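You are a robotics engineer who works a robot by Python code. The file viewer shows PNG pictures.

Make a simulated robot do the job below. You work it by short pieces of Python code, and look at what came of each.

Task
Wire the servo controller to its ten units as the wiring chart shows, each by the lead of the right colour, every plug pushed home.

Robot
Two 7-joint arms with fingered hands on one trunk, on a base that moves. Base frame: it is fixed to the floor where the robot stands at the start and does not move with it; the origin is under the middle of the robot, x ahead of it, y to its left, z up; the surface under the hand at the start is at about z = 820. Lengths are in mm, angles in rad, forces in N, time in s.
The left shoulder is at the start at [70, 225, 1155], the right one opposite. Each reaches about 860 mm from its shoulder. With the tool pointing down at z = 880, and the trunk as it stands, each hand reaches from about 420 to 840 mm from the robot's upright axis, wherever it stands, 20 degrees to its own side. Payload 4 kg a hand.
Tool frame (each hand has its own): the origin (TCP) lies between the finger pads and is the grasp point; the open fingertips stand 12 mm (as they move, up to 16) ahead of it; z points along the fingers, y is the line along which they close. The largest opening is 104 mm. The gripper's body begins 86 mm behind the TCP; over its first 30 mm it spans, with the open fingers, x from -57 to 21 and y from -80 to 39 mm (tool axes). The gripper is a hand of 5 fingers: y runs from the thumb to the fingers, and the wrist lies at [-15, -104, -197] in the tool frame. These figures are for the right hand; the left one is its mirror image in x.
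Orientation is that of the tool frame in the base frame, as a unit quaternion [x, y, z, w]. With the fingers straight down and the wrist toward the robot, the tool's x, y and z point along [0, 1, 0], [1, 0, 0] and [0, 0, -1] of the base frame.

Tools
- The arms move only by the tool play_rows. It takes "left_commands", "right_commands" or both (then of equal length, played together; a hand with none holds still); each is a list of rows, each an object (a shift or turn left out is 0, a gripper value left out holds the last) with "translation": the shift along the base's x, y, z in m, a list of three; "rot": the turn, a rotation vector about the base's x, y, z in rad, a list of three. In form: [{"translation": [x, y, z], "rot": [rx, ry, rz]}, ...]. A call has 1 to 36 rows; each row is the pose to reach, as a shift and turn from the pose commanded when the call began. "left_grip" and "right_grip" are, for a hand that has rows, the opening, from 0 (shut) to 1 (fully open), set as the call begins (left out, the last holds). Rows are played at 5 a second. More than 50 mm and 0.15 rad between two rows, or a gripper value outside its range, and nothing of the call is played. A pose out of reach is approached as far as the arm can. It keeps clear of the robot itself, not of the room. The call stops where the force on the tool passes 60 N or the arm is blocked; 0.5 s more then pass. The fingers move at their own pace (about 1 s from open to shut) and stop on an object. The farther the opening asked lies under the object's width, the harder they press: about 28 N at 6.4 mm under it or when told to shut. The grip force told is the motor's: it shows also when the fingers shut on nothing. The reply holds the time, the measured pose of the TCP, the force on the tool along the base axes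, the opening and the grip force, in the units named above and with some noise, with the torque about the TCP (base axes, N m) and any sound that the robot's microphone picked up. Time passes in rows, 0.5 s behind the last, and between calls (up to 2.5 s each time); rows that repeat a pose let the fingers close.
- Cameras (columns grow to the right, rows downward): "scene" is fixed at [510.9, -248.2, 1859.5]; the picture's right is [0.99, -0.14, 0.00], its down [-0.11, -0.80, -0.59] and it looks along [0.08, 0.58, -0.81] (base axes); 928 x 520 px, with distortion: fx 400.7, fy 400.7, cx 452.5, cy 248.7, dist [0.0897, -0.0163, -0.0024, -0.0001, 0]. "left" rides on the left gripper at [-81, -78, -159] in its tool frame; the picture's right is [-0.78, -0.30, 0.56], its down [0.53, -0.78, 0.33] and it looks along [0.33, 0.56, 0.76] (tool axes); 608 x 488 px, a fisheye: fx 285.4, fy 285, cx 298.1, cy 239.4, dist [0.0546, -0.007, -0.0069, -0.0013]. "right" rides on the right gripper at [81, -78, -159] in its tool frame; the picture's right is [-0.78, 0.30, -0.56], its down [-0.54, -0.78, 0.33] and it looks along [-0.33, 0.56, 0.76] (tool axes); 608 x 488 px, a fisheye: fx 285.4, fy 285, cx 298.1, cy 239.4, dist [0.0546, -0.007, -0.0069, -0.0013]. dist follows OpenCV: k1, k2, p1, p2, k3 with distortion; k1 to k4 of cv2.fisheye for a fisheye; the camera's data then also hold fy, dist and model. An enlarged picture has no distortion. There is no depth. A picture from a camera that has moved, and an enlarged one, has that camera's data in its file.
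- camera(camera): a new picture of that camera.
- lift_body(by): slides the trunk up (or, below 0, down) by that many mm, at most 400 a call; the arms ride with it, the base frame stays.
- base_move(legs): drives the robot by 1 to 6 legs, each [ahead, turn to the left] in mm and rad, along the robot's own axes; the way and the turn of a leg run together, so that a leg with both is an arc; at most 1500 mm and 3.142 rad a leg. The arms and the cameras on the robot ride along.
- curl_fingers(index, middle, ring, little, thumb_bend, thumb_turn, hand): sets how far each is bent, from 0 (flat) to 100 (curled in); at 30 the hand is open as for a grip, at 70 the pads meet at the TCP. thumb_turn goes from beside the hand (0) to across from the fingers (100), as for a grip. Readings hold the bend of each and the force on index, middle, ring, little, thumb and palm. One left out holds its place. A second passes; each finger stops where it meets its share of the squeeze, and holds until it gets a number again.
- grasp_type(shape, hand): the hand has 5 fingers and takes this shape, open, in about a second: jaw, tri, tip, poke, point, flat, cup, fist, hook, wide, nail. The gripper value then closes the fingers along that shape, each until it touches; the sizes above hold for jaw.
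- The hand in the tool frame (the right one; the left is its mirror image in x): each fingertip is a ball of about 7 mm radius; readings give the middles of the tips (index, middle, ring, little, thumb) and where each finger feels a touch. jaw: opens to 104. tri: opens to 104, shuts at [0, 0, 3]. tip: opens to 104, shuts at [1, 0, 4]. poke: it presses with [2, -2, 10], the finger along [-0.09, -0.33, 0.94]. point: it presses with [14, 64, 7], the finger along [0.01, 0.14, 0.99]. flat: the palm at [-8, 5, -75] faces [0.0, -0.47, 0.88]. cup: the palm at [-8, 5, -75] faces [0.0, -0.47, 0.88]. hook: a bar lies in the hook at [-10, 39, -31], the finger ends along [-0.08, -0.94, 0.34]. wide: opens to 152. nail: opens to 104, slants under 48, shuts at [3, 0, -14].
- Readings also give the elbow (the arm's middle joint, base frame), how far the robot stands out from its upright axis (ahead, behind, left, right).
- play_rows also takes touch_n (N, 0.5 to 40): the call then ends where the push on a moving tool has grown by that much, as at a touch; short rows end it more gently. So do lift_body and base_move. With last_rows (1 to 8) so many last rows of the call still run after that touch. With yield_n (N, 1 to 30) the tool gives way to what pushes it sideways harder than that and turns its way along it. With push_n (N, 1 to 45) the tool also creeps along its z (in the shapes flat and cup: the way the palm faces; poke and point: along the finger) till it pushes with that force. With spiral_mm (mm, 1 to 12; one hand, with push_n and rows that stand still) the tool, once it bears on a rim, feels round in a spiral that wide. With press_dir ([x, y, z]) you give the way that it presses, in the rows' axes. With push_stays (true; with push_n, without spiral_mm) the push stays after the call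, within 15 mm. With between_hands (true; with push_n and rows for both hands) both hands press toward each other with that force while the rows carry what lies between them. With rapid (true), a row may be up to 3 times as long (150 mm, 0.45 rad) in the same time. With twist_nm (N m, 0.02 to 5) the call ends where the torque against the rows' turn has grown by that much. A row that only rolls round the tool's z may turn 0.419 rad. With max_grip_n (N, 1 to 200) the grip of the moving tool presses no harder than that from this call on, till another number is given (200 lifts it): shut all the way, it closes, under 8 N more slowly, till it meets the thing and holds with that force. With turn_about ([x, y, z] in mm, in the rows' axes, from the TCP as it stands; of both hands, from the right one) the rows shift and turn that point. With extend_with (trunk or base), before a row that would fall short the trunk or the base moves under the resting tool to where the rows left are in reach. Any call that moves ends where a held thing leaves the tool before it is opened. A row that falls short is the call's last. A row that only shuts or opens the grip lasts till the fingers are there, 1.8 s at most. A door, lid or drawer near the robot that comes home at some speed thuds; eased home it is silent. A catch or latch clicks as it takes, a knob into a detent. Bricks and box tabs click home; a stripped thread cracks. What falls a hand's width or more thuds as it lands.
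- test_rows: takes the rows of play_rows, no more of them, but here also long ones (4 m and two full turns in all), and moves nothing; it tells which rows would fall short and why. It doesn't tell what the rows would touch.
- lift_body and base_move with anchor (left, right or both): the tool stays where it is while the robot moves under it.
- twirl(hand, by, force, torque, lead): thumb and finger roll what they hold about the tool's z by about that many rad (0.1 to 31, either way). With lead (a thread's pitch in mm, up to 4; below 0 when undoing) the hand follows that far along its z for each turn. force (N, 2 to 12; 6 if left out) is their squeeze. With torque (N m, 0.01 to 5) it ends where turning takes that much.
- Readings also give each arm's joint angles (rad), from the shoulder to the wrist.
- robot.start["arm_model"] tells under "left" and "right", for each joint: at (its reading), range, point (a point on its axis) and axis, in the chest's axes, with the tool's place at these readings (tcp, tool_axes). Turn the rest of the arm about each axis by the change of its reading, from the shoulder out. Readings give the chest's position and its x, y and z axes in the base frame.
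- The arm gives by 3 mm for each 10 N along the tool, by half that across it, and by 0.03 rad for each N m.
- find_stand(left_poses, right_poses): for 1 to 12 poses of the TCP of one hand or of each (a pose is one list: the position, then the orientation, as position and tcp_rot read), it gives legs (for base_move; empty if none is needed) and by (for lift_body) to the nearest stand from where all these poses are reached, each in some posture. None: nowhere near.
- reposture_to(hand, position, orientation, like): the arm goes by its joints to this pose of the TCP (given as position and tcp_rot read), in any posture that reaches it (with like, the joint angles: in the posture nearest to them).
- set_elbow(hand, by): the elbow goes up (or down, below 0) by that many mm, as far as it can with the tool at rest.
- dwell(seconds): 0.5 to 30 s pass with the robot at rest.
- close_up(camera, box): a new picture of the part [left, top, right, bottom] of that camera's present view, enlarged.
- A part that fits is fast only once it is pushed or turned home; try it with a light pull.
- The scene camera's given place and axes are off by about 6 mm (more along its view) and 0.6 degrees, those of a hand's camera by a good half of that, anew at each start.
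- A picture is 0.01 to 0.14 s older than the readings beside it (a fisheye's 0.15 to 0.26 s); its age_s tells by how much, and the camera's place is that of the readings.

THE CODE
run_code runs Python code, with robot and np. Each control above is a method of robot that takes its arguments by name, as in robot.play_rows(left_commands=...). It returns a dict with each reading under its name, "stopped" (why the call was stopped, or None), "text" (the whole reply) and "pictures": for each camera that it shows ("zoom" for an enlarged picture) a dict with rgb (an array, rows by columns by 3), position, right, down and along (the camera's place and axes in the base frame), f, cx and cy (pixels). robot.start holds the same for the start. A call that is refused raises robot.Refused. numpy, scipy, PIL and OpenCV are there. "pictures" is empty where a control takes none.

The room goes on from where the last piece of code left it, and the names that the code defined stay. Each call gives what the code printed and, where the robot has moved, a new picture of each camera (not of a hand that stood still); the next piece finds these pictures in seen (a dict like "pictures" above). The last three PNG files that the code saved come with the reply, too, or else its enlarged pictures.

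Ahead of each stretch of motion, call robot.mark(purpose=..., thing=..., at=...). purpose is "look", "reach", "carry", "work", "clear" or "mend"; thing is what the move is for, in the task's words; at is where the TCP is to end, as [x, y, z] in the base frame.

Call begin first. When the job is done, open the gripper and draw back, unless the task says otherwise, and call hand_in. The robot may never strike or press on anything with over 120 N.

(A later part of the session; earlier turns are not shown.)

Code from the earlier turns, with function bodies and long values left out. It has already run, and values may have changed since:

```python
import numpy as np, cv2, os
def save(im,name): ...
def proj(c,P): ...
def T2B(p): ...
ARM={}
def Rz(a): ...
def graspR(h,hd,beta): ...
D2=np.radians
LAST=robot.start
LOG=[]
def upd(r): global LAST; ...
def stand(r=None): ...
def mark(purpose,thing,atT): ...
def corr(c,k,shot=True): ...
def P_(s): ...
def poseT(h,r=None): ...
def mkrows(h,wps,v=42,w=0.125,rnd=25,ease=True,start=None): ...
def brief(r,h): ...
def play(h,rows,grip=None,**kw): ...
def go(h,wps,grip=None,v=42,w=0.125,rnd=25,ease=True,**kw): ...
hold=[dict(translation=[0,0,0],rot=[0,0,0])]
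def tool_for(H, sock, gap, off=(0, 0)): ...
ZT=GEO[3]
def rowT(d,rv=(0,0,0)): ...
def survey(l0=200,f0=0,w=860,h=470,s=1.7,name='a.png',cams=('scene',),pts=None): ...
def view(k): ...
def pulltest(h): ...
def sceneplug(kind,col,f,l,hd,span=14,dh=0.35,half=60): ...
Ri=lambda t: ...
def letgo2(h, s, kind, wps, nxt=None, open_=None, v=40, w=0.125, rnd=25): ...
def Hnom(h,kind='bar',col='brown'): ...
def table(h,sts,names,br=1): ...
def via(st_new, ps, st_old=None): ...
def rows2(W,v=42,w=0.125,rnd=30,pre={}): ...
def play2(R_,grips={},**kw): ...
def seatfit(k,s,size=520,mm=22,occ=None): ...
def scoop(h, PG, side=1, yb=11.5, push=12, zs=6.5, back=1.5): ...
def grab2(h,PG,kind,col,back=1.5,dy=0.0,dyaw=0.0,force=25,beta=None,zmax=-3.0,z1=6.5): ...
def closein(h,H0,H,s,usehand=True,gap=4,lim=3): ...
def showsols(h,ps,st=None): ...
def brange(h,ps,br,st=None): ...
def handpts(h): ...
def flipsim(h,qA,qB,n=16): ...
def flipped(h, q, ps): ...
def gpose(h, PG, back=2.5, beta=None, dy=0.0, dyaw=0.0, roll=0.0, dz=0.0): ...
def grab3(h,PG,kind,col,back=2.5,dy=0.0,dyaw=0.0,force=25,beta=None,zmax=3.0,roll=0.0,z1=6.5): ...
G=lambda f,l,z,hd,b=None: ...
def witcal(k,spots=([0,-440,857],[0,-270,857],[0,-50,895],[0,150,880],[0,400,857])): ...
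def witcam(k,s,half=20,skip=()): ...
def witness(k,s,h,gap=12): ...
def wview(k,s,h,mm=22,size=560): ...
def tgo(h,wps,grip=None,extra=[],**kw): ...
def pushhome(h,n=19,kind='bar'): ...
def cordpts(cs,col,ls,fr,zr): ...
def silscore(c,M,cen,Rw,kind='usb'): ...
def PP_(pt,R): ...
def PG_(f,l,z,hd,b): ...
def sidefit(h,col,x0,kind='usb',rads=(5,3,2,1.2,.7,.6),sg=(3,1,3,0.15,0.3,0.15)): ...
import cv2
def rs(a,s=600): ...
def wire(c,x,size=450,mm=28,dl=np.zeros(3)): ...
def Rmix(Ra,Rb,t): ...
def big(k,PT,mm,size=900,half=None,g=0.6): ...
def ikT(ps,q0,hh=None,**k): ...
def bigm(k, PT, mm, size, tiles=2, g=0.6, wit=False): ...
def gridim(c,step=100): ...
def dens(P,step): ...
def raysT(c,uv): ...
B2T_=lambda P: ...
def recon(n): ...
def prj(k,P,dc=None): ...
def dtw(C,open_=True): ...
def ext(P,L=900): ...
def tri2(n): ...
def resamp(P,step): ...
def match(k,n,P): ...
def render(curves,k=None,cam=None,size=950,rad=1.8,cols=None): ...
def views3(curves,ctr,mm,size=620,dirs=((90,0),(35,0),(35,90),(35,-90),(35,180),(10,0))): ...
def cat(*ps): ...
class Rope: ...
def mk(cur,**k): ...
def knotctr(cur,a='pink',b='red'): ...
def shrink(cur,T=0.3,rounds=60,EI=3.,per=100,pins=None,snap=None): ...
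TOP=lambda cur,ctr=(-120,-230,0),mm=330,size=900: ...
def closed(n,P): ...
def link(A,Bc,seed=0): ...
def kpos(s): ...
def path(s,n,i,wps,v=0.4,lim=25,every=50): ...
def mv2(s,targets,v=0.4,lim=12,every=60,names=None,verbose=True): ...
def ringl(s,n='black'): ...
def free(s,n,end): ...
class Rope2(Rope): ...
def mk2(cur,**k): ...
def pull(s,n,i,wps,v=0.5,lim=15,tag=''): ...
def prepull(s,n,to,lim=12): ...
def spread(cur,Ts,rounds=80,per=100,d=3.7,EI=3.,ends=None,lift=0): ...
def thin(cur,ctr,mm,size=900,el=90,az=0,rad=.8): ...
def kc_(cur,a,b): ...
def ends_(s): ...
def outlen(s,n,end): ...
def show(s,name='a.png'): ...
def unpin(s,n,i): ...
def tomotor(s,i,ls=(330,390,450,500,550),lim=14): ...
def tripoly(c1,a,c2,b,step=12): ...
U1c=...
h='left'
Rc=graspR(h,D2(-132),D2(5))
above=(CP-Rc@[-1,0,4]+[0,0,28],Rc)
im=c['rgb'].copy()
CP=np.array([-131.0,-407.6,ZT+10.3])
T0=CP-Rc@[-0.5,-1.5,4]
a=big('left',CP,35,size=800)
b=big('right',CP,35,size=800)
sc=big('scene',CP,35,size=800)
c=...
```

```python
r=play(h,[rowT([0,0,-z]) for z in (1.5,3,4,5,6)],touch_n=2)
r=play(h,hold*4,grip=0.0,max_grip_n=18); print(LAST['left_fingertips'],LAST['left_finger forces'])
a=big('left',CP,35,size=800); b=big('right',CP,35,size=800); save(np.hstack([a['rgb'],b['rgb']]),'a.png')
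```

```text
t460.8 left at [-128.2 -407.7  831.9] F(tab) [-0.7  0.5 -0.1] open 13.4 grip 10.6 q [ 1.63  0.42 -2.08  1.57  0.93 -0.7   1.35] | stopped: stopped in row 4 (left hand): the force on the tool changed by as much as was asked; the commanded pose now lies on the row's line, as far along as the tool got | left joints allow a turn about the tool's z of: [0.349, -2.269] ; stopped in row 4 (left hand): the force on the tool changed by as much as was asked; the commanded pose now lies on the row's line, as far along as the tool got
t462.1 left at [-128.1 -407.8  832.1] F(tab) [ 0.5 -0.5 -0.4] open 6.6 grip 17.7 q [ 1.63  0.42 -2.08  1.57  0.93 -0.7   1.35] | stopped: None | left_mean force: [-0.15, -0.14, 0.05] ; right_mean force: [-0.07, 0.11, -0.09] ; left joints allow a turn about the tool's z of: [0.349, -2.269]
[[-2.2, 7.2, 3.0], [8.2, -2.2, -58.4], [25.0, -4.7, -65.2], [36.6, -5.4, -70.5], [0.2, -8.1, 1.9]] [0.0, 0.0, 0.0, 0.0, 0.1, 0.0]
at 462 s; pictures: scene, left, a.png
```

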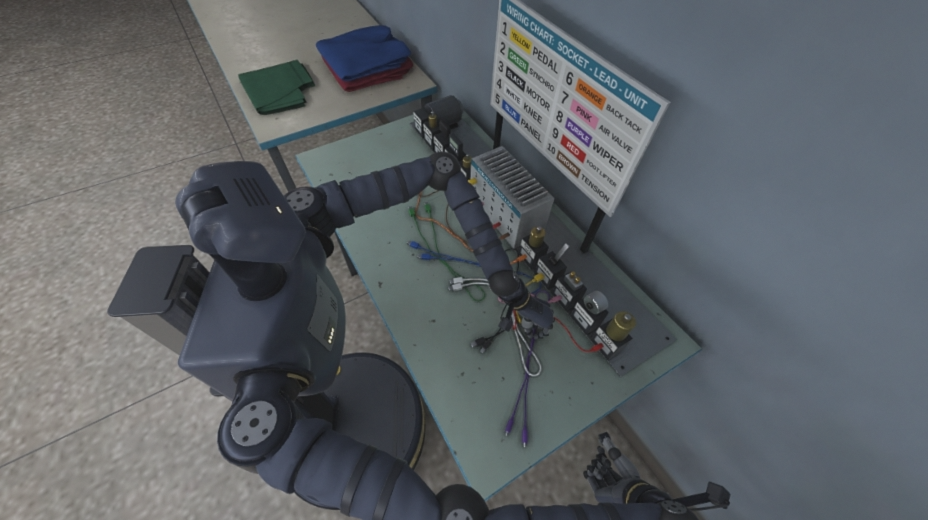

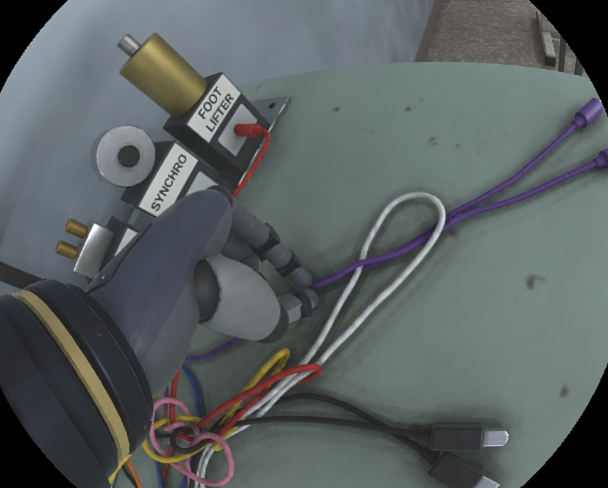

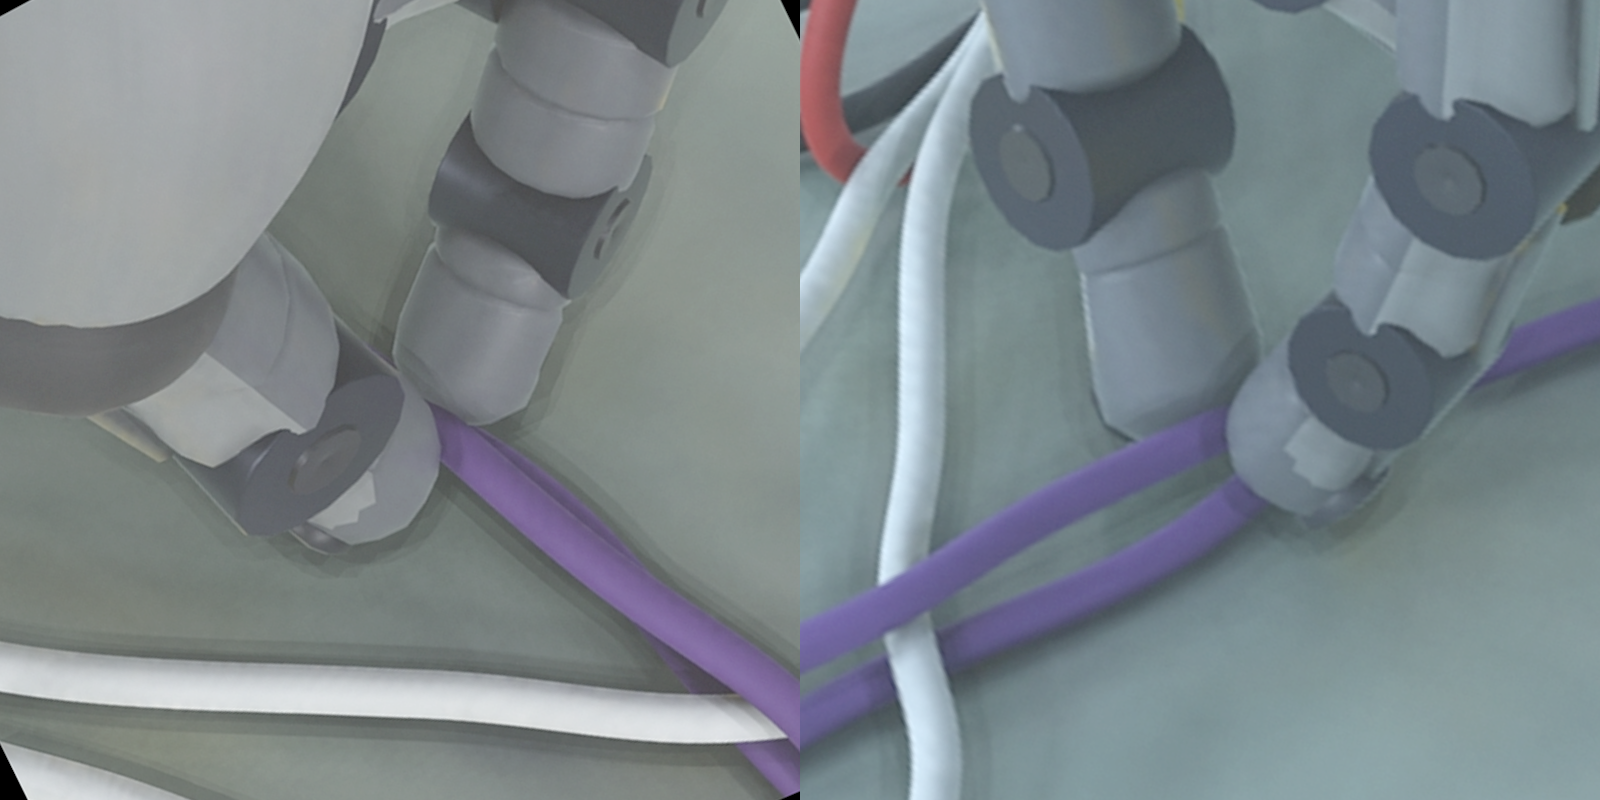

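```python
p,R=poseT(h)
r=go(h,[(p+[0,0,62],Rc)],v=15)
a=big('left',CP+[0,0,25],60,size=800); b=big('right',CP+[0,0,25],60,size=800); save(np.hstack([a['rgb'],b['rgb']]),'a.png'); print(LAST['left_fingertips'],LAST['left_finger forces'])
```

```text
t463.9 left at [-128.  -408.7  893. ] F(tab) [-0.   0.8  0.4] open 6.1 grip 18.0 q [ 1.74  0.45 -2.05  1.64  1.07 -0.76  1.27] | stopped: None | left joints allow a turn about the tool's z of: [0.349, -2.269]
[[-2.2, 7.2, 3.0], [8.2, -2.2, -58.4], [25.0, -4.7, -65.2], [36.6, -5.4, -70.5], [-0.8, -8.0, 2.5]] [0.1, 0.0, 0.0, 0.0, 0.1, 0.0]
at 464 s; pictures: scene, left, a.png
```

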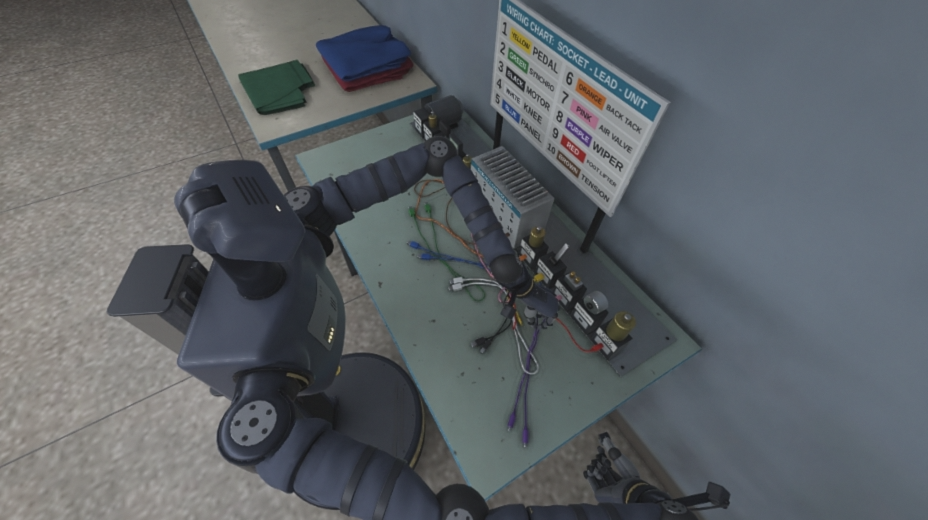

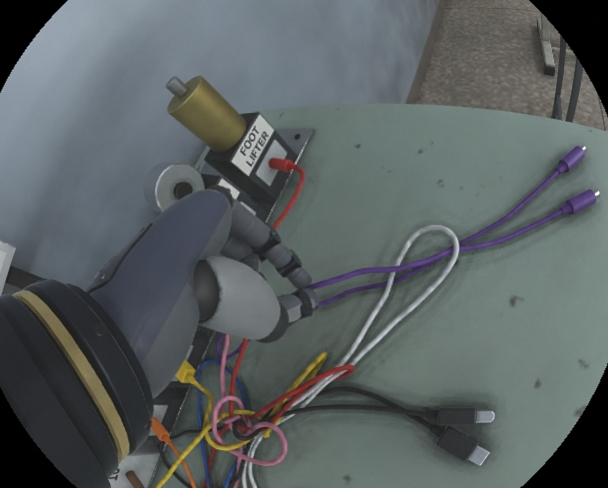

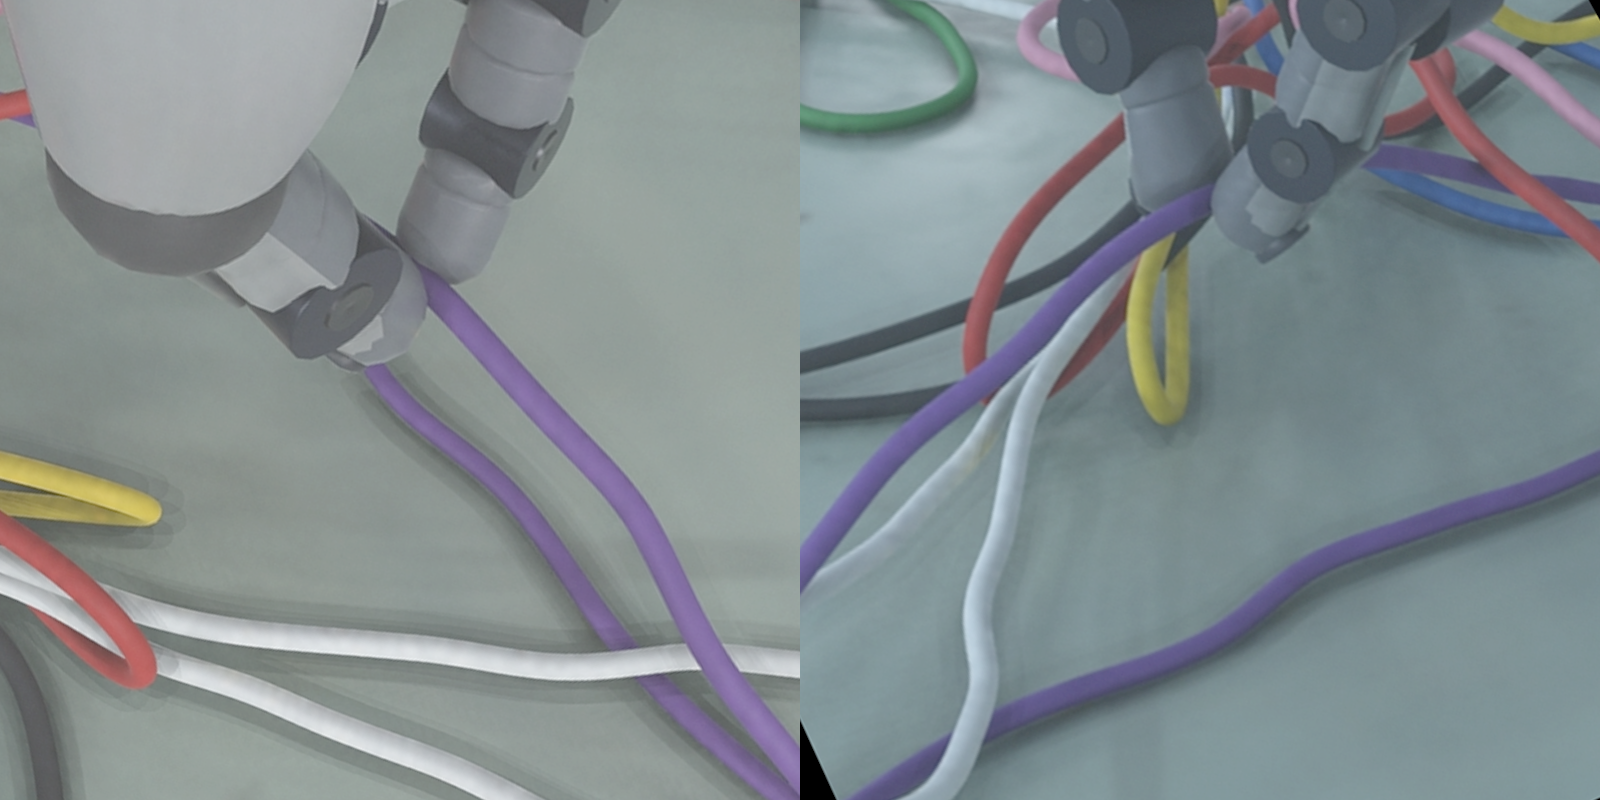

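```python
mark('work','purple lead: draw it out of the white loop',[-110,-385,ZT+300])
Rq=graspR(h,D2(-115),D2(5))
r=tgo(h,[(np.array([-115,-390,ZT+150]),Rc),(np.array([-105,-375,ZT+265]),Rq)],v=12,w=0.05)
a=big('scene',[-170,-450,ZT+40],130,size=900); b=big('right',[-170,-450,ZT+70],130,size=900); save(np.hstack([a['rgb'],b['rgb']]),'a.png')
```

```text
t467.9 left at [-104.8 -376.3 1084.7] F(tab) [-0.3  0.4 -1.2] open 6.0 grip 17.7 q [ 2.1   0.5  -1.94  1.64  1.45 -1.11  1.26] | stopped: None | left joints allow a turn about the tool's z of: [2.269, -1.92]
at 468 s; pictures: scene, left, a.png
```

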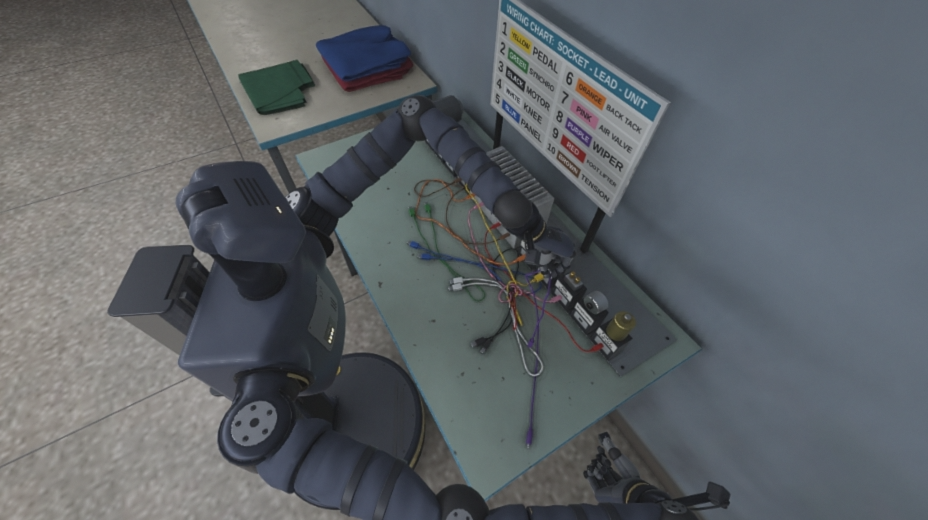

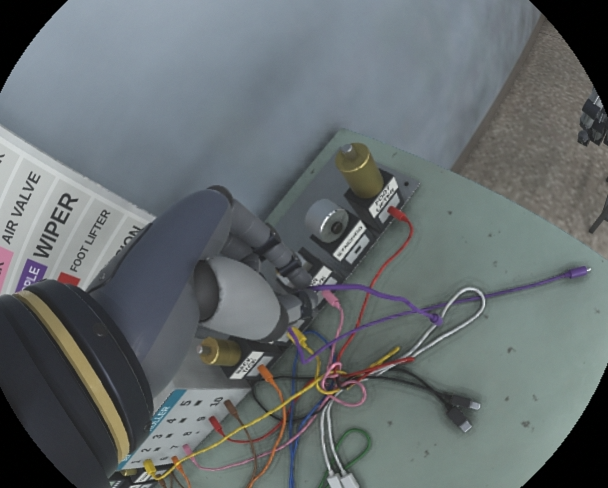

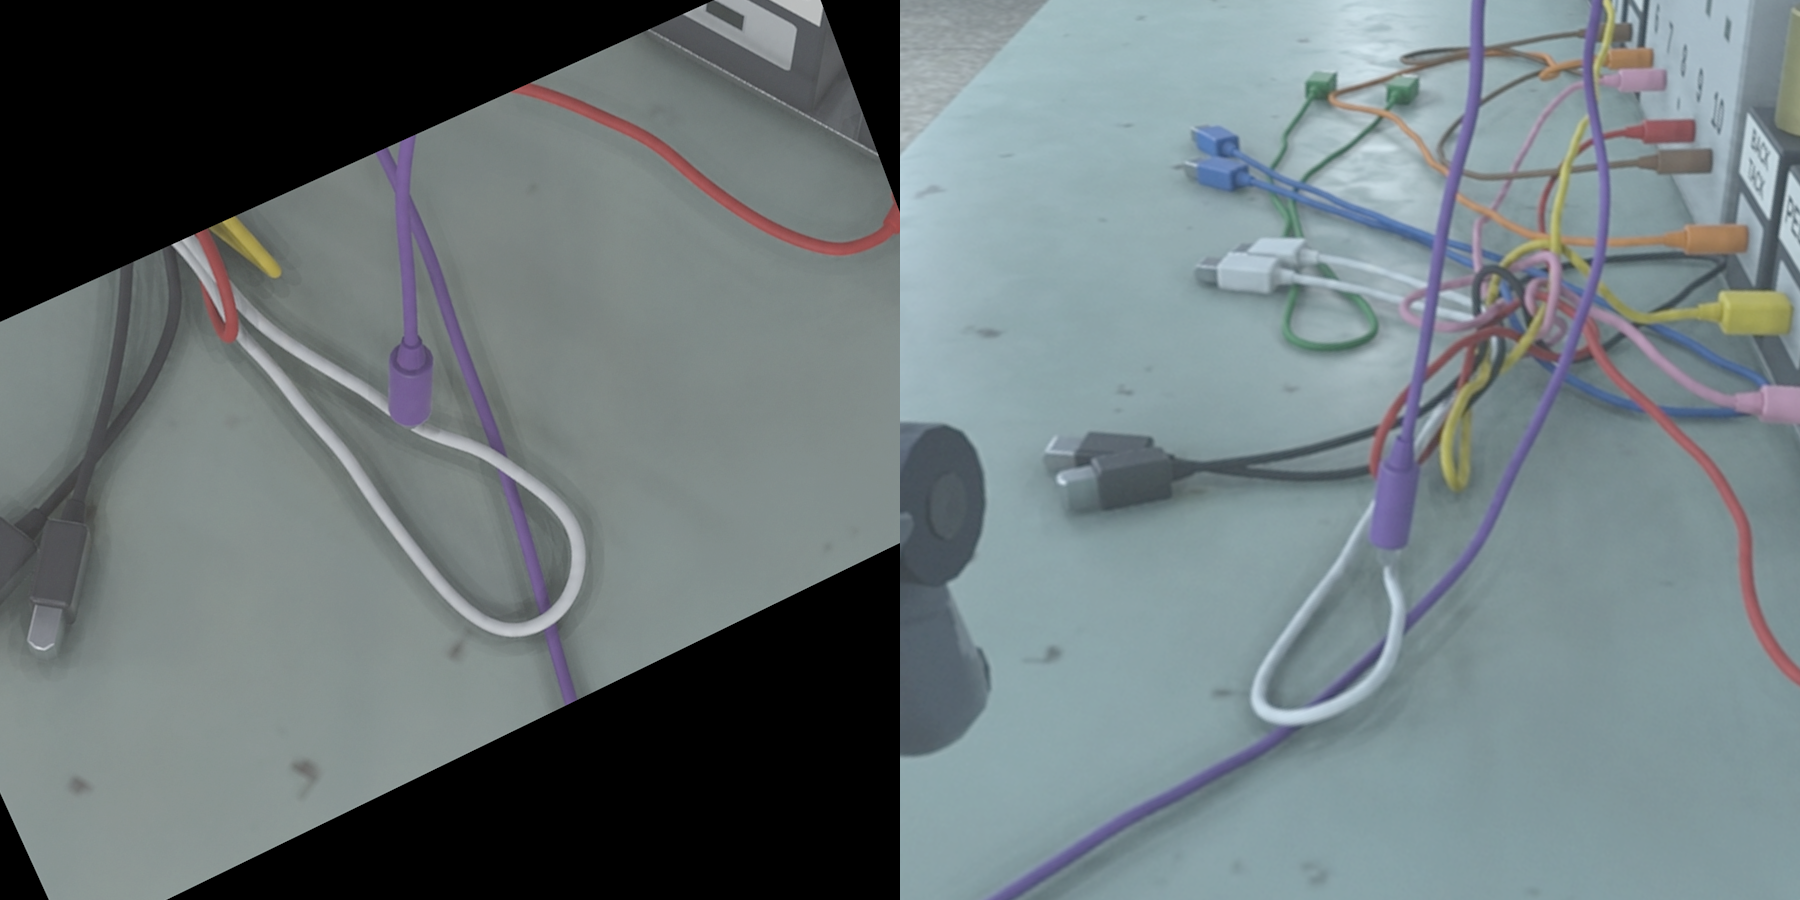

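```python
mark('carry','purple lead, clear of the white loop',[-160,-630,ZT+305])
r=tgo(h,[(np.array([-108,-385,ZT+298]),Rq),(np.array([-130,-500,ZT+305]),Rq),(np.array([-165,-635,ZT+305]),graspR(h,D2(-125),D2(10)))],v=22,w=0.05)
a=big('scene',[-200,-520,ZT+20],150,size=900); b=big('right',[-190,-520,ZT+60],130,size=900); save(np.hstack([a['rgb'],b['rgb']]),'a.png')
```

```text
t471.9 left at [-164.6 -634.6 1120.9] F(tab) [ 1.2 -0.8 -1.1] open 6.0 grip 18.1 q [ 1.87 -0.32 -1.63  0.51  1.53 -1.16  0.79] | stopped: None | left joints allow a turn about the tool's z of: [0.698, 0.0]
at 473 s; pictures: scene, left, a.png
```

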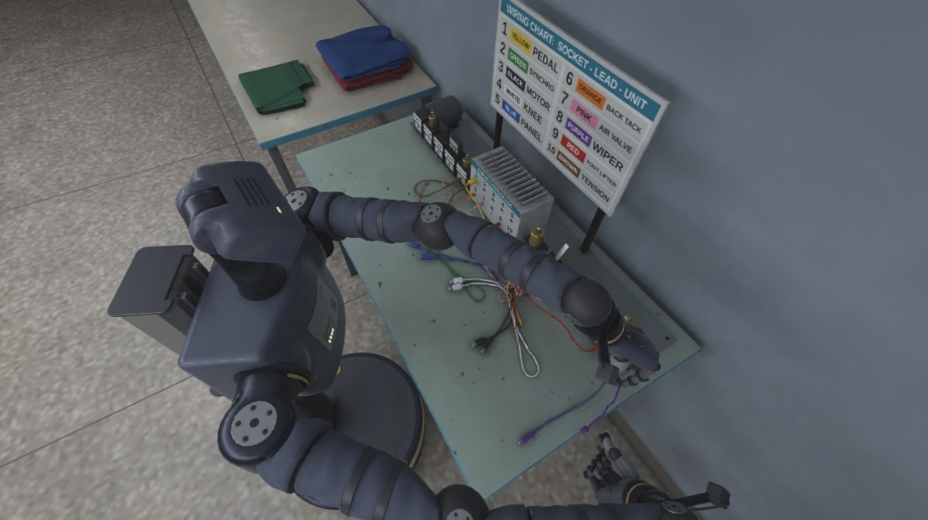

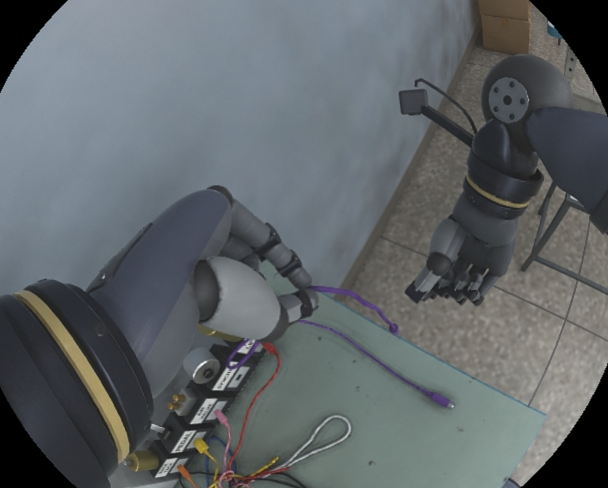

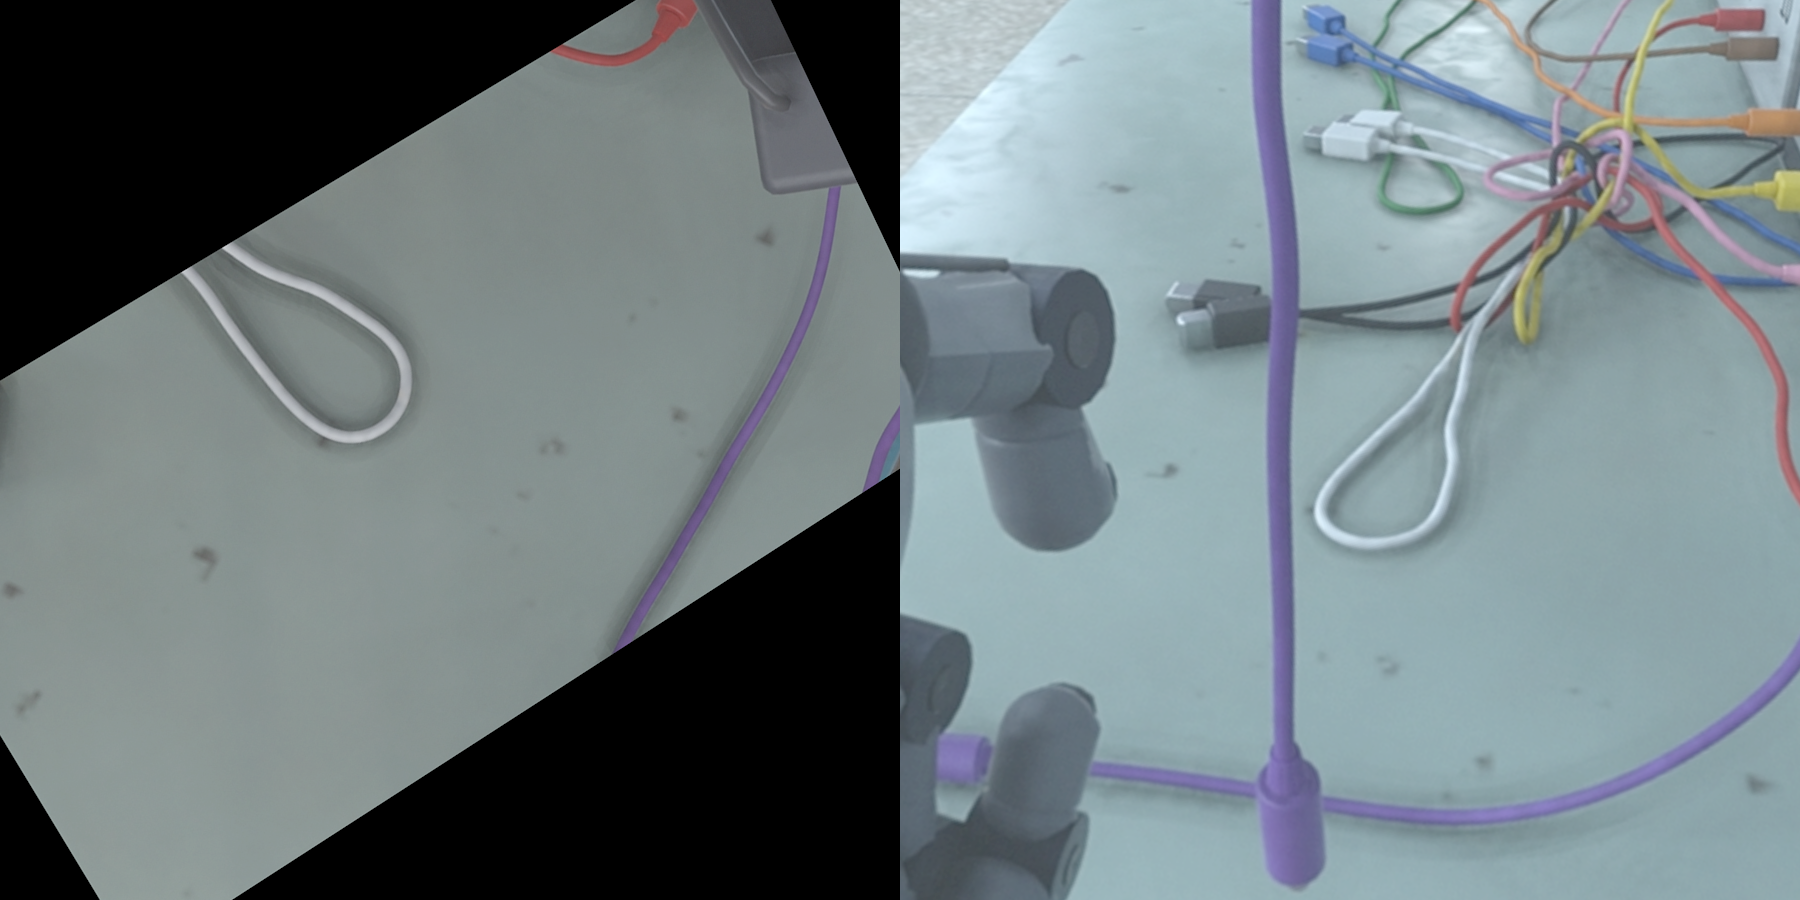

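```python
def tri(obs):
    A=0;b=0
    for c,uv in obs:
        d=raysT(c,np.array([uv],float))[0]; M=np.eye(3)-np.outer(d,d); A=A+M; b=b+M@B2T_(c['position'])
    return np.linalg.solve(A,b)
cs_=corr(view('scene'),'scene'); o=B2T_(cs_['position']); d=raysT(b,np.array([[1295,888.]])-[900,0])[0]; o2=B2T_(b['position'])
ts=np.arange(150,400,1.); P=o2+ts[:,None]*d; e=np.linalg.norm(proj(cs_,T2B(P))-[583,431],axis=1); U1tip=P[e.argmin()]; print(U1tip-[0,0,ZT],e.min(),poseT(h)[0]-[0,0,ZT])
p,R=poseT(h); off=U1tip-p; print(off)
land=np.array([-335,-455,ZT]); Rl_=graspR(h,D2(-135),D2(5)); offl=Rz(D2(-10))@off; top=land-offl
wps=[(np.r_[(p[:2]+top[:2])/2,p[2]],Rl_),(top+[0,0,12],Rl_),(top+[8,5,-15],Rl_),(top+[45,28,-70],Rl_),(top+[95,55,-150],Rl_),(top+[110,62,-185],Rl_)]
print([w_[0].round() for w_ in wps]); print(robot.test_rows(left_commands=mkrows(h,wps,v=20,w=0.05))['text'][:300],len(mkrows(h,wps,v=20,w=0.05)))
```

```text
[-187.576 -656.496   45.721] 0.4073859861993786 [-164.628 -634.6    302.296]
[ -22.949  -21.896 -256.574]
[array([-237., -536., 1121.]), array([-309., -437., 1087.]), array([-301., -432., 1060.]), array([-264., -409., 1005.]), array([-214., -382.,  925.]), array([-199., -375.,  890.])]
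every row is in reach
left fingertips at the last pose, as now bent (base frame): [[715.0, 164.0, 890.0], [712.0, 182.0, 950.0], [717.0, 199.0, 955.0], [720.0, 211.0, 959.0], [701.0, 171.0, 891.0]] 26
at 473 s; pictures: scene
```

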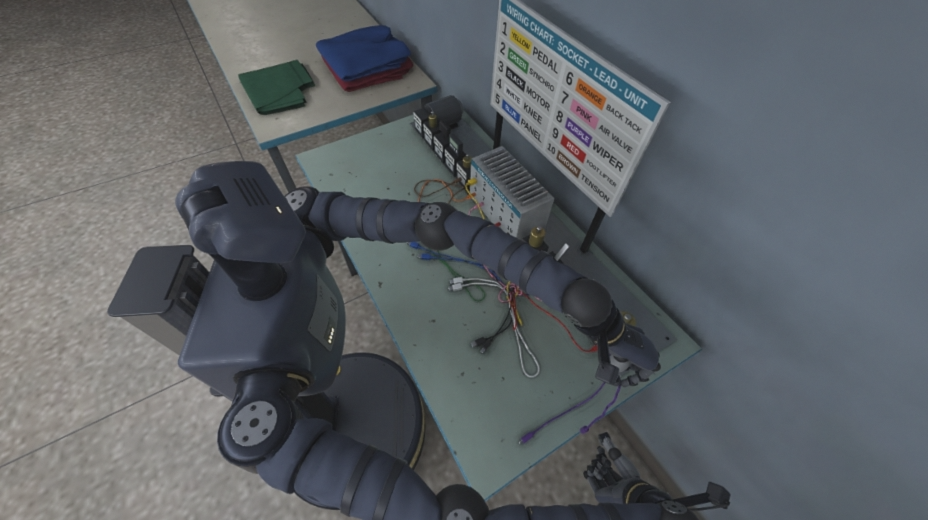

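```python
land=np.array([-350,-470,ZT]); top=land-offl
wps=[(np.r_[(p[:2]+top[:2])/2,p[2]],Rl_),(top+[0,0,12],Rl_),(top+[8,4,-15],Rl_),(top+[48,20,-70],Rl_),(top+[95,36,-150],Rl_),(top+[108,40,-190],Rl_)]
mark('carry','purple plug down on the table',wps[-1][0])
r=tgo(h,wps,v=20,w=0.05)
p,R=poseT(h); mark('clear','purple lead',p+[0,0,30])
r=play(h,[rowT([0,0,z]) for z in (0,0,3,12,28,40)],grip=30/104)
S=survey(l0=-250,f0=-40,w=430,h=400,s=3,name='a.png')
```

```text
t478.7 left at [-215.6 -411.6  886.8] F(tab) [-0.2 -0.1  0.6] open 5.9 grip 18.3 q [ 1.69  0.44 -1.97  1.87  0.89 -0.92  1.47] | stopped: None | left joints allow a turn about the tool's z of: [0.524, -2.269]
t481.0 left at [-217.8 -411.1  928.3] F(tab) [0.8 0.4 0.3] open 29.9 grip 0.0 q [ 1.76  0.45 -1.92  1.9   1.   -0.96  1.42] | stopped: None | left joints allow a turn about the tool's z of: [0.524, -2.269]
at 481 s; pictures: scene, left, a.png
```

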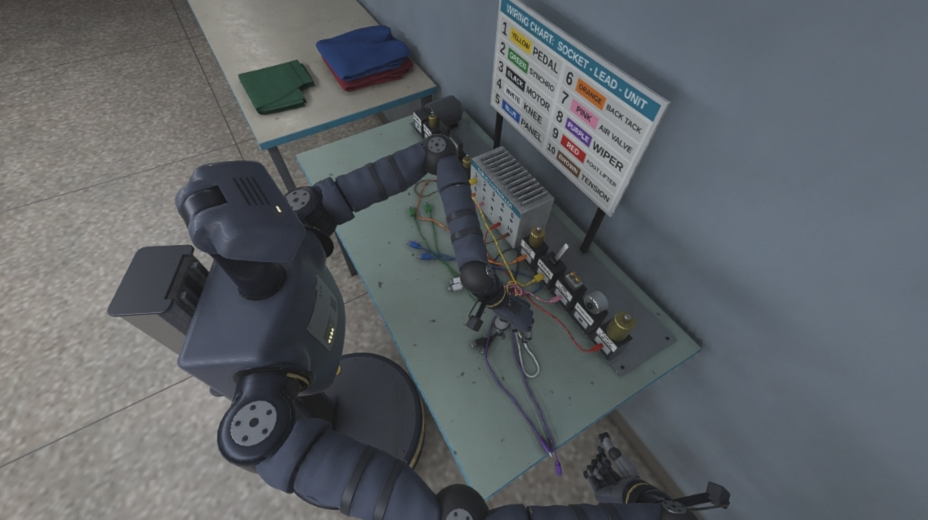

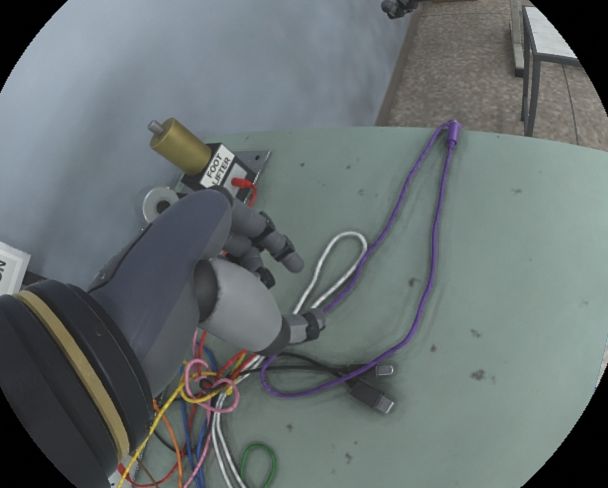

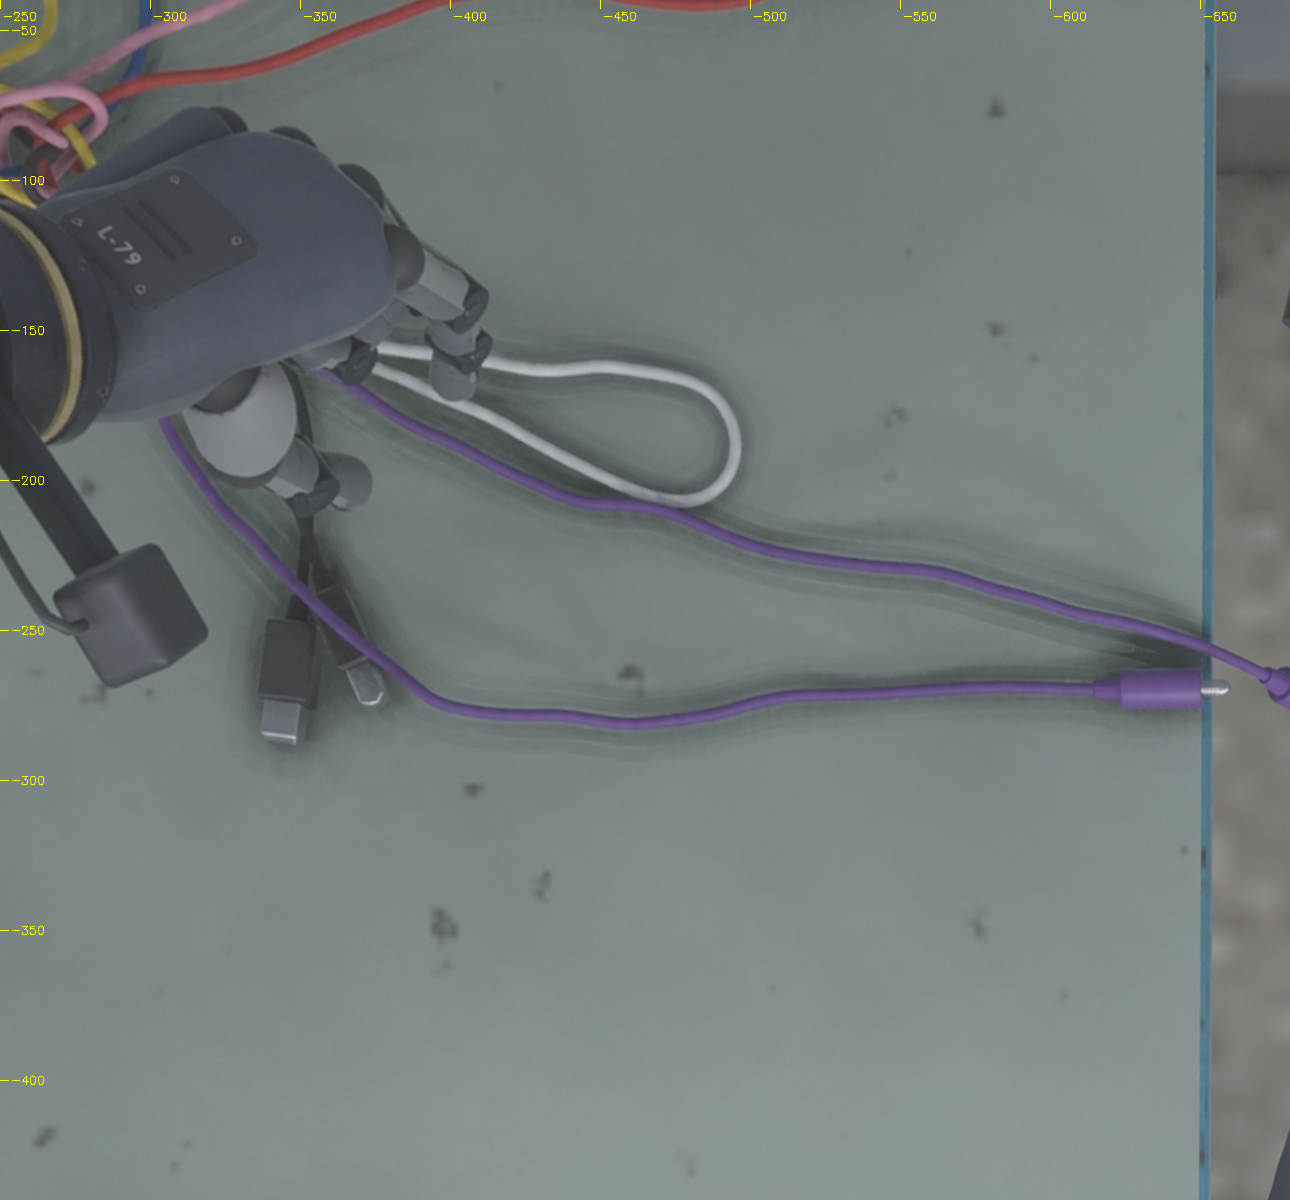

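```python
EP=[-265,-650,ZT]
a=big('scene',EP,70,size=620); b=big('left',EP,70,size=620); c=big('right',EP,70,size=620); save(np.hstack([a['rgb'],b['rgb'],c['rgb']]),'a.png')
print(LAST['text'][-600:]); print(LOG[-2]['text'][-400:])
```

```text
ht_finger forces: [0.1, 0.0, 0.1, 0.0, 0.1, 0.0]
right_fingertips: [[3.2, 18.0, -13.8], [-9.2, -4.1, -46.7], [-25.4, -7.0, -56.0], [-36.9, -8.2, -61.9], [3.4, -19.4, -15.2]]
right_joint angles: [1.491, 0.497, -1.415, 0.487, -1.145, 1.709, -1.805]
right_elbow: [516.4, -223.4, 1143.4]
left joints allow a turn about the tool's z of: [0.524, -2.269]
trunk travel left (down, up): [-657.0, 283.0]
robot x, y, heading: [180.5, 169.5, -0.08]
stands out: [721.0, 270.0, 422.0, 443.0]
chest position: [179.6, 170.4, 1163.7]
chest axes: [[0.9967, -0.0808, -0.0002], [0.0808, 0.9967, 0.0], [0.0002, 0.0, 1.0]]
, -1.415, 0.487, -1.145, 1.709, -1.805]
right_elbow: [516.4, -223.4, 1143.4]
left joints allow a turn about the tool's z of: [0.524, -2.269]
trunk travel left (down, up): [-657.0, 283.0]
robot x, y, heading: [180.5, 169.5, -0.08]
stands out: [721.0, 270.0, 418.0, 443.0]
chest position: [179.8, 170.3, 1163.7]
chest axes: [[0.9967, -0.0808, -0.0004], [0.0808, 0.9967, 0.0001], [0.0004, -0.0001, 1.0]]
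at 481 s; pictures: a.png
```

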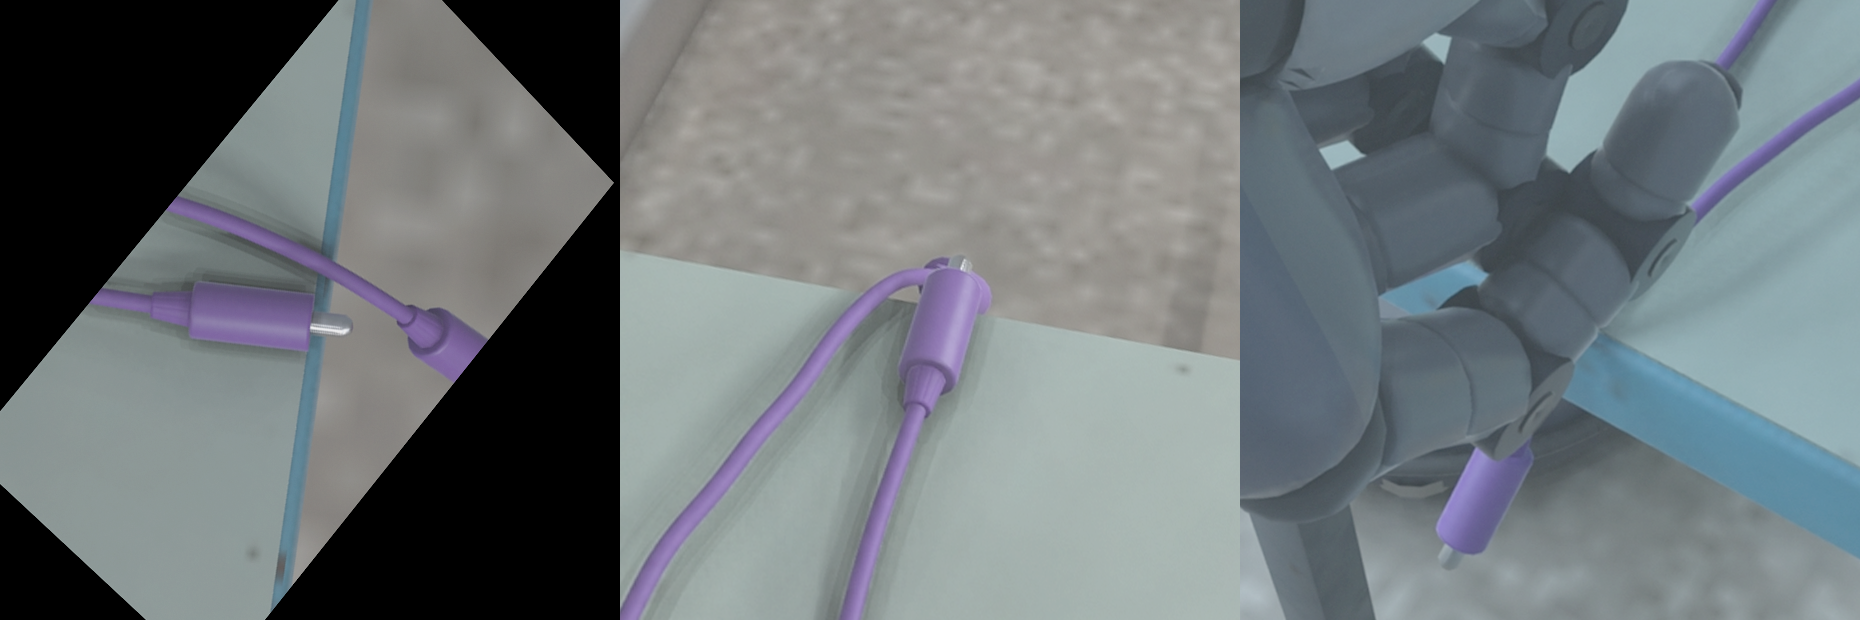

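```python
PG,im=sceneplug('bar','purple',-270,-637,D2(-90)); save(im,'a.png')
q=np.array(LAST['left_joint angles']); gp=gpose(h,PG,3.0)
for nm,ps in (('pick',gp),('pick dyaw',gpose(h,PG,3.0,dyaw=D2(-10))),('8',tool_for(Hnom(h,'bar'),'8',-10)),('8 pre',tool_for(Hnom(h,'bar'),'8',36)),('WIPER',tool_for(Hnom(h,'bar'),'WIPER',-10)),('det',G(-190,280,ZT+70,-30)),('mid',G(-170,0,ZT+110,-45))):
    print(nm,ps[0].round(),'\n   br-',brange(h,ps,-1),'\n   br+',brange(h,ps,1))
for Bp in (G(-260,-500,ZT+130,-100),G(-250,-440,ZT+150,-110),G(-260,-540,ZT+110,-90)):
    qB=flipped(h,q,Bp); print(Bp[0],None if qB is None else qB.round(2))
    if qB is not None: print(flipsim(h,q,qB)[::2].round())
print(poseT('right'))
```

```text
purple score 0.99 [-269.7 -637.2  825. ] hd -89.0 pitch 0.1 roll -0.0
pick [-270. -634.  813.] 
   br- none 
   br+ none
pick dyaw [-270. -634.  813.] 
   br- -30 q5  0.33 q6 -1.30 q7  1.71 | -10 q5  0.60 q6 -1.23 q7  1.85 |  10 q5  0.86 q6 -1.13 q7  1.98 
   br+ -30 q5 -2.82 q6  1.30 q7 -1.43 | -10 q5 -2.54 q6  1.23 q7 -1.29 |  10 q5 -2.28 q6  1.13 q7 -1.16
8 [-13.  -3. 851.] 
   br- -10 q5  0.71 q6 -1.95 q7  2.60 |  20 q5  1.12 q6 -1.64 q7  2.84 |  50 q5  1.47 q6 -1.27 q7  2.95 
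   br+ -10 q5 -2.43 q6  1.95 q7 -0.54 |  20 q5 -2.02 q6  1.64 q7 -0.30 |  50 q5 -1.68 q6  1.27 q7 -0.19
8 pre [-59.  -3. 851.] 
   br-   0 q5  0.88 q6 -1.92 q7  2.82 |  10 q5  1.01 q6 -1.81 q7  2.90 |  20 q5  1.12 q6 -1.69 q7  2.97 
   br+   0 q5 -2.26 q6  1.92 q7 -0.33 |  30 q5 -1.91 q6  1.56 q7 -0.12 |  60 q5 -1.61 q6  1.15 q7 -0.04
WIPER [-10. 435. 845.] 
   br- -30 q5  0.39 q6 -1.29 q7  1.55 |  20 q5  1.00 q6 -1.01 q7  1.91 |  60 q5  1.51 q6 -0.67 q7  2.06 
   br+ -30 q5 -2.75 q6  1.30 q7 -1.60 |  20 q5 -2.14 q6  1.01 q7 -1.23 |  60 q5 -1.64 q6  0.67 q7 -1.08
det [-190.  280.  889.] 
   br- -30 q5  0.55 q6 -1.46 q7  1.27 |  10 q5  0.68 q6 -1.08 q7  1.81 |  60 q5  0.44 q6 -0.63 q7  2.71 
   br+ -30 q5 -2.59 q6  1.46 q7 -1.87 |  10 q5 -2.46 q6  1.08 q7 -1.33 |  60 q5 -2.70 q6  0.63 q7 -0.43
mid [-170.    0.  929.] 
   br- -20 q5  0.56 q6 -1.94 q7  1.99 |  20 q5  0.81 q6 -1.50 q7  2.51 |  60 q5  0.82 q6 -0.99 q7  3.00 
   br+ -20 q5 -2.59 q6  1.94 q7 -1.15 |  20 q5 -2.33 q6  1.50 q7 -0.63 |  60 q5 -2.32 q6  0.99 q7 -0.14
[-260.    -500.     948.604] [ 1.81  0.07 -1.9   1.71 -2.09  1.29 -0.96]
[[-217. -411.  927. -122.  912.]
 [-219. -484.  975. -150.  938.]
 [-255. -537. 1020. -174.  974.]
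 [-313. -562. 1046. -240. 1019.]
 [-371. -562. 1040. -273.  984.]
 [-404. -543. 1005. -252.  935.]
 [-392. -519.  960. -267.  891.]
 [-337. -504.  933. -217.  869.]
 [-260. -500.  949. -180.  924.]]
[-250.    -440.     968.604] [ 1.87  0.31 -1.91  1.95 -2.12  1.18 -1.1 ]
[[-217. -411.  927. -122.  912.]
 [-214. -473.  977. -146.  940.]
 [-244. -517. 1027. -164.  982.]
 [-298. -537. 1060. -228. 1031.]
 [-355. -531. 1062. -258. 1004.]
 [-390. -507. 1033. -239.  963.]
 [-384. -477.  989. -258.  914.]
 [-331. -452.  959. -205.  892.]
 [-250. -440.  969. -158.  944.]]
[-260.    -540.     928.604] [ 1.75 -0.11 -1.91  1.48 -2.06  1.37 -0.87]
[[-217. -411.  927. -122.  912.]
 [-218. -492.  971. -149.  935.]
 [-255. -551. 1012. -174.  966.]
 [-314. -583. 1032. -238. 1005.]
 [-371. -588. 1020. -276.  966.]
 [-401. -574.  981. -253.  912.]
 [-388. -555.  935. -265.  870.]
 [-333. -543.  910. -219.  849.]
 [-260. -540.  929. -195.  904.]]
(array([-213.148, -683.459,  973.027]), array([[ 0.977, -0.07 ,  0.201],
       [-0.213, -0.331,  0.919],
       [ 0.002, -0.941, -0.339]]))
at 481 s; pictures: a.png
```

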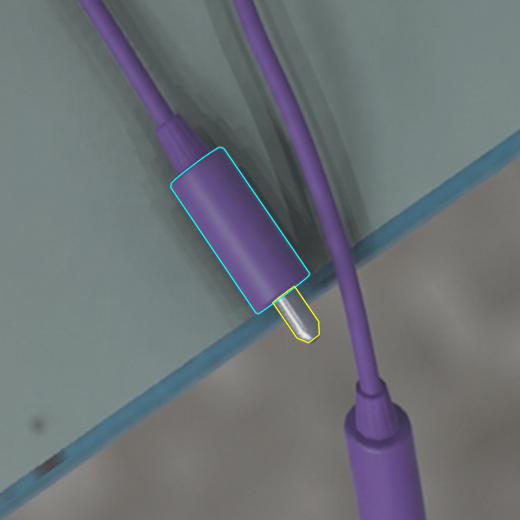

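```python
mark('mend','purple plug at the table edge',gp[0])
st0=stand(); r=upd(robot.base_move(legs=[[0,-0.22]])); brief(r,h); print(stand())
r=upd(robot.grasp_type(shape='nail',hand='left'))
q=np.array(LAST['left_joint angles']); print(poseT('right')[0])
print(brange(h,gp,1))
for Bp in (G(-270,-620,ZT+130,-89),G(-270,-590,ZT+150,-89)):
    qB=flipped(h,q,Bp); print(Bp[0],None if qB is None else qB.round(2))
    if qB is not None: print(flipsim(h,q,qB)[::2].round())
```

```text
t482.6 left at [-280.4 -509.7  928.2] F(tab) [ 0.2  0.2 -0.5] open 29.9 grip 0.1 q [ 1.78  0.45 -1.94  1.9   1.   -0.95  1.42] | stopped: None | 
[-690.879 -173.343   -0.688 1163.1  ]
[-336.37  -775.519  971.7  ]
-30 q5 -2.85 q6  1.56 q7 -1.20 |  20 q5 -2.17 q6  1.28 q7 -0.82 |  60 q5 -1.64 q6  0.92 q7 -0.68
[-270.    -620.     948.604] [ 1.77 -0.06 -1.92  1.34 -1.98  1.42 -0.87]
[[-281. -509.  928. -187.  913.]
 [-290. -588.  974. -231.  937.]
 [-328. -640. 1016. -241.  970.]
 [-379. -663. 1037. -304. 1010.]
 [-424. -662. 1026. -308.  972.]
 [-441. -647.  990. -283.  920.]
 [-415. -632.  947. -290.  883.]
 [-351. -623.  926. -235.  866.]
 [-270. -620.  949. -205.  924.]]
[-270.    -590.     968.604] [ 1.82  0.03 -1.9   1.49 -1.96  1.46 -0.83]
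[[-281. -509.  928. -187.  913.]
 [-295. -585.  977. -235.  941.]
 [-336. -632. 1023. -249.  976.]
 [-390. -648. 1045. -315. 1017.]
 [-436. -640. 1036. -314.  983.]
 [-450. -620. 1001. -288.  932.]
 [-421. -601.  960. -294.  898.]
 [-353. -592.  942. -237.  883.]
 [-270. -590.  969. -205.  944.]]
at 483 s; pictures: scene, right, left
```

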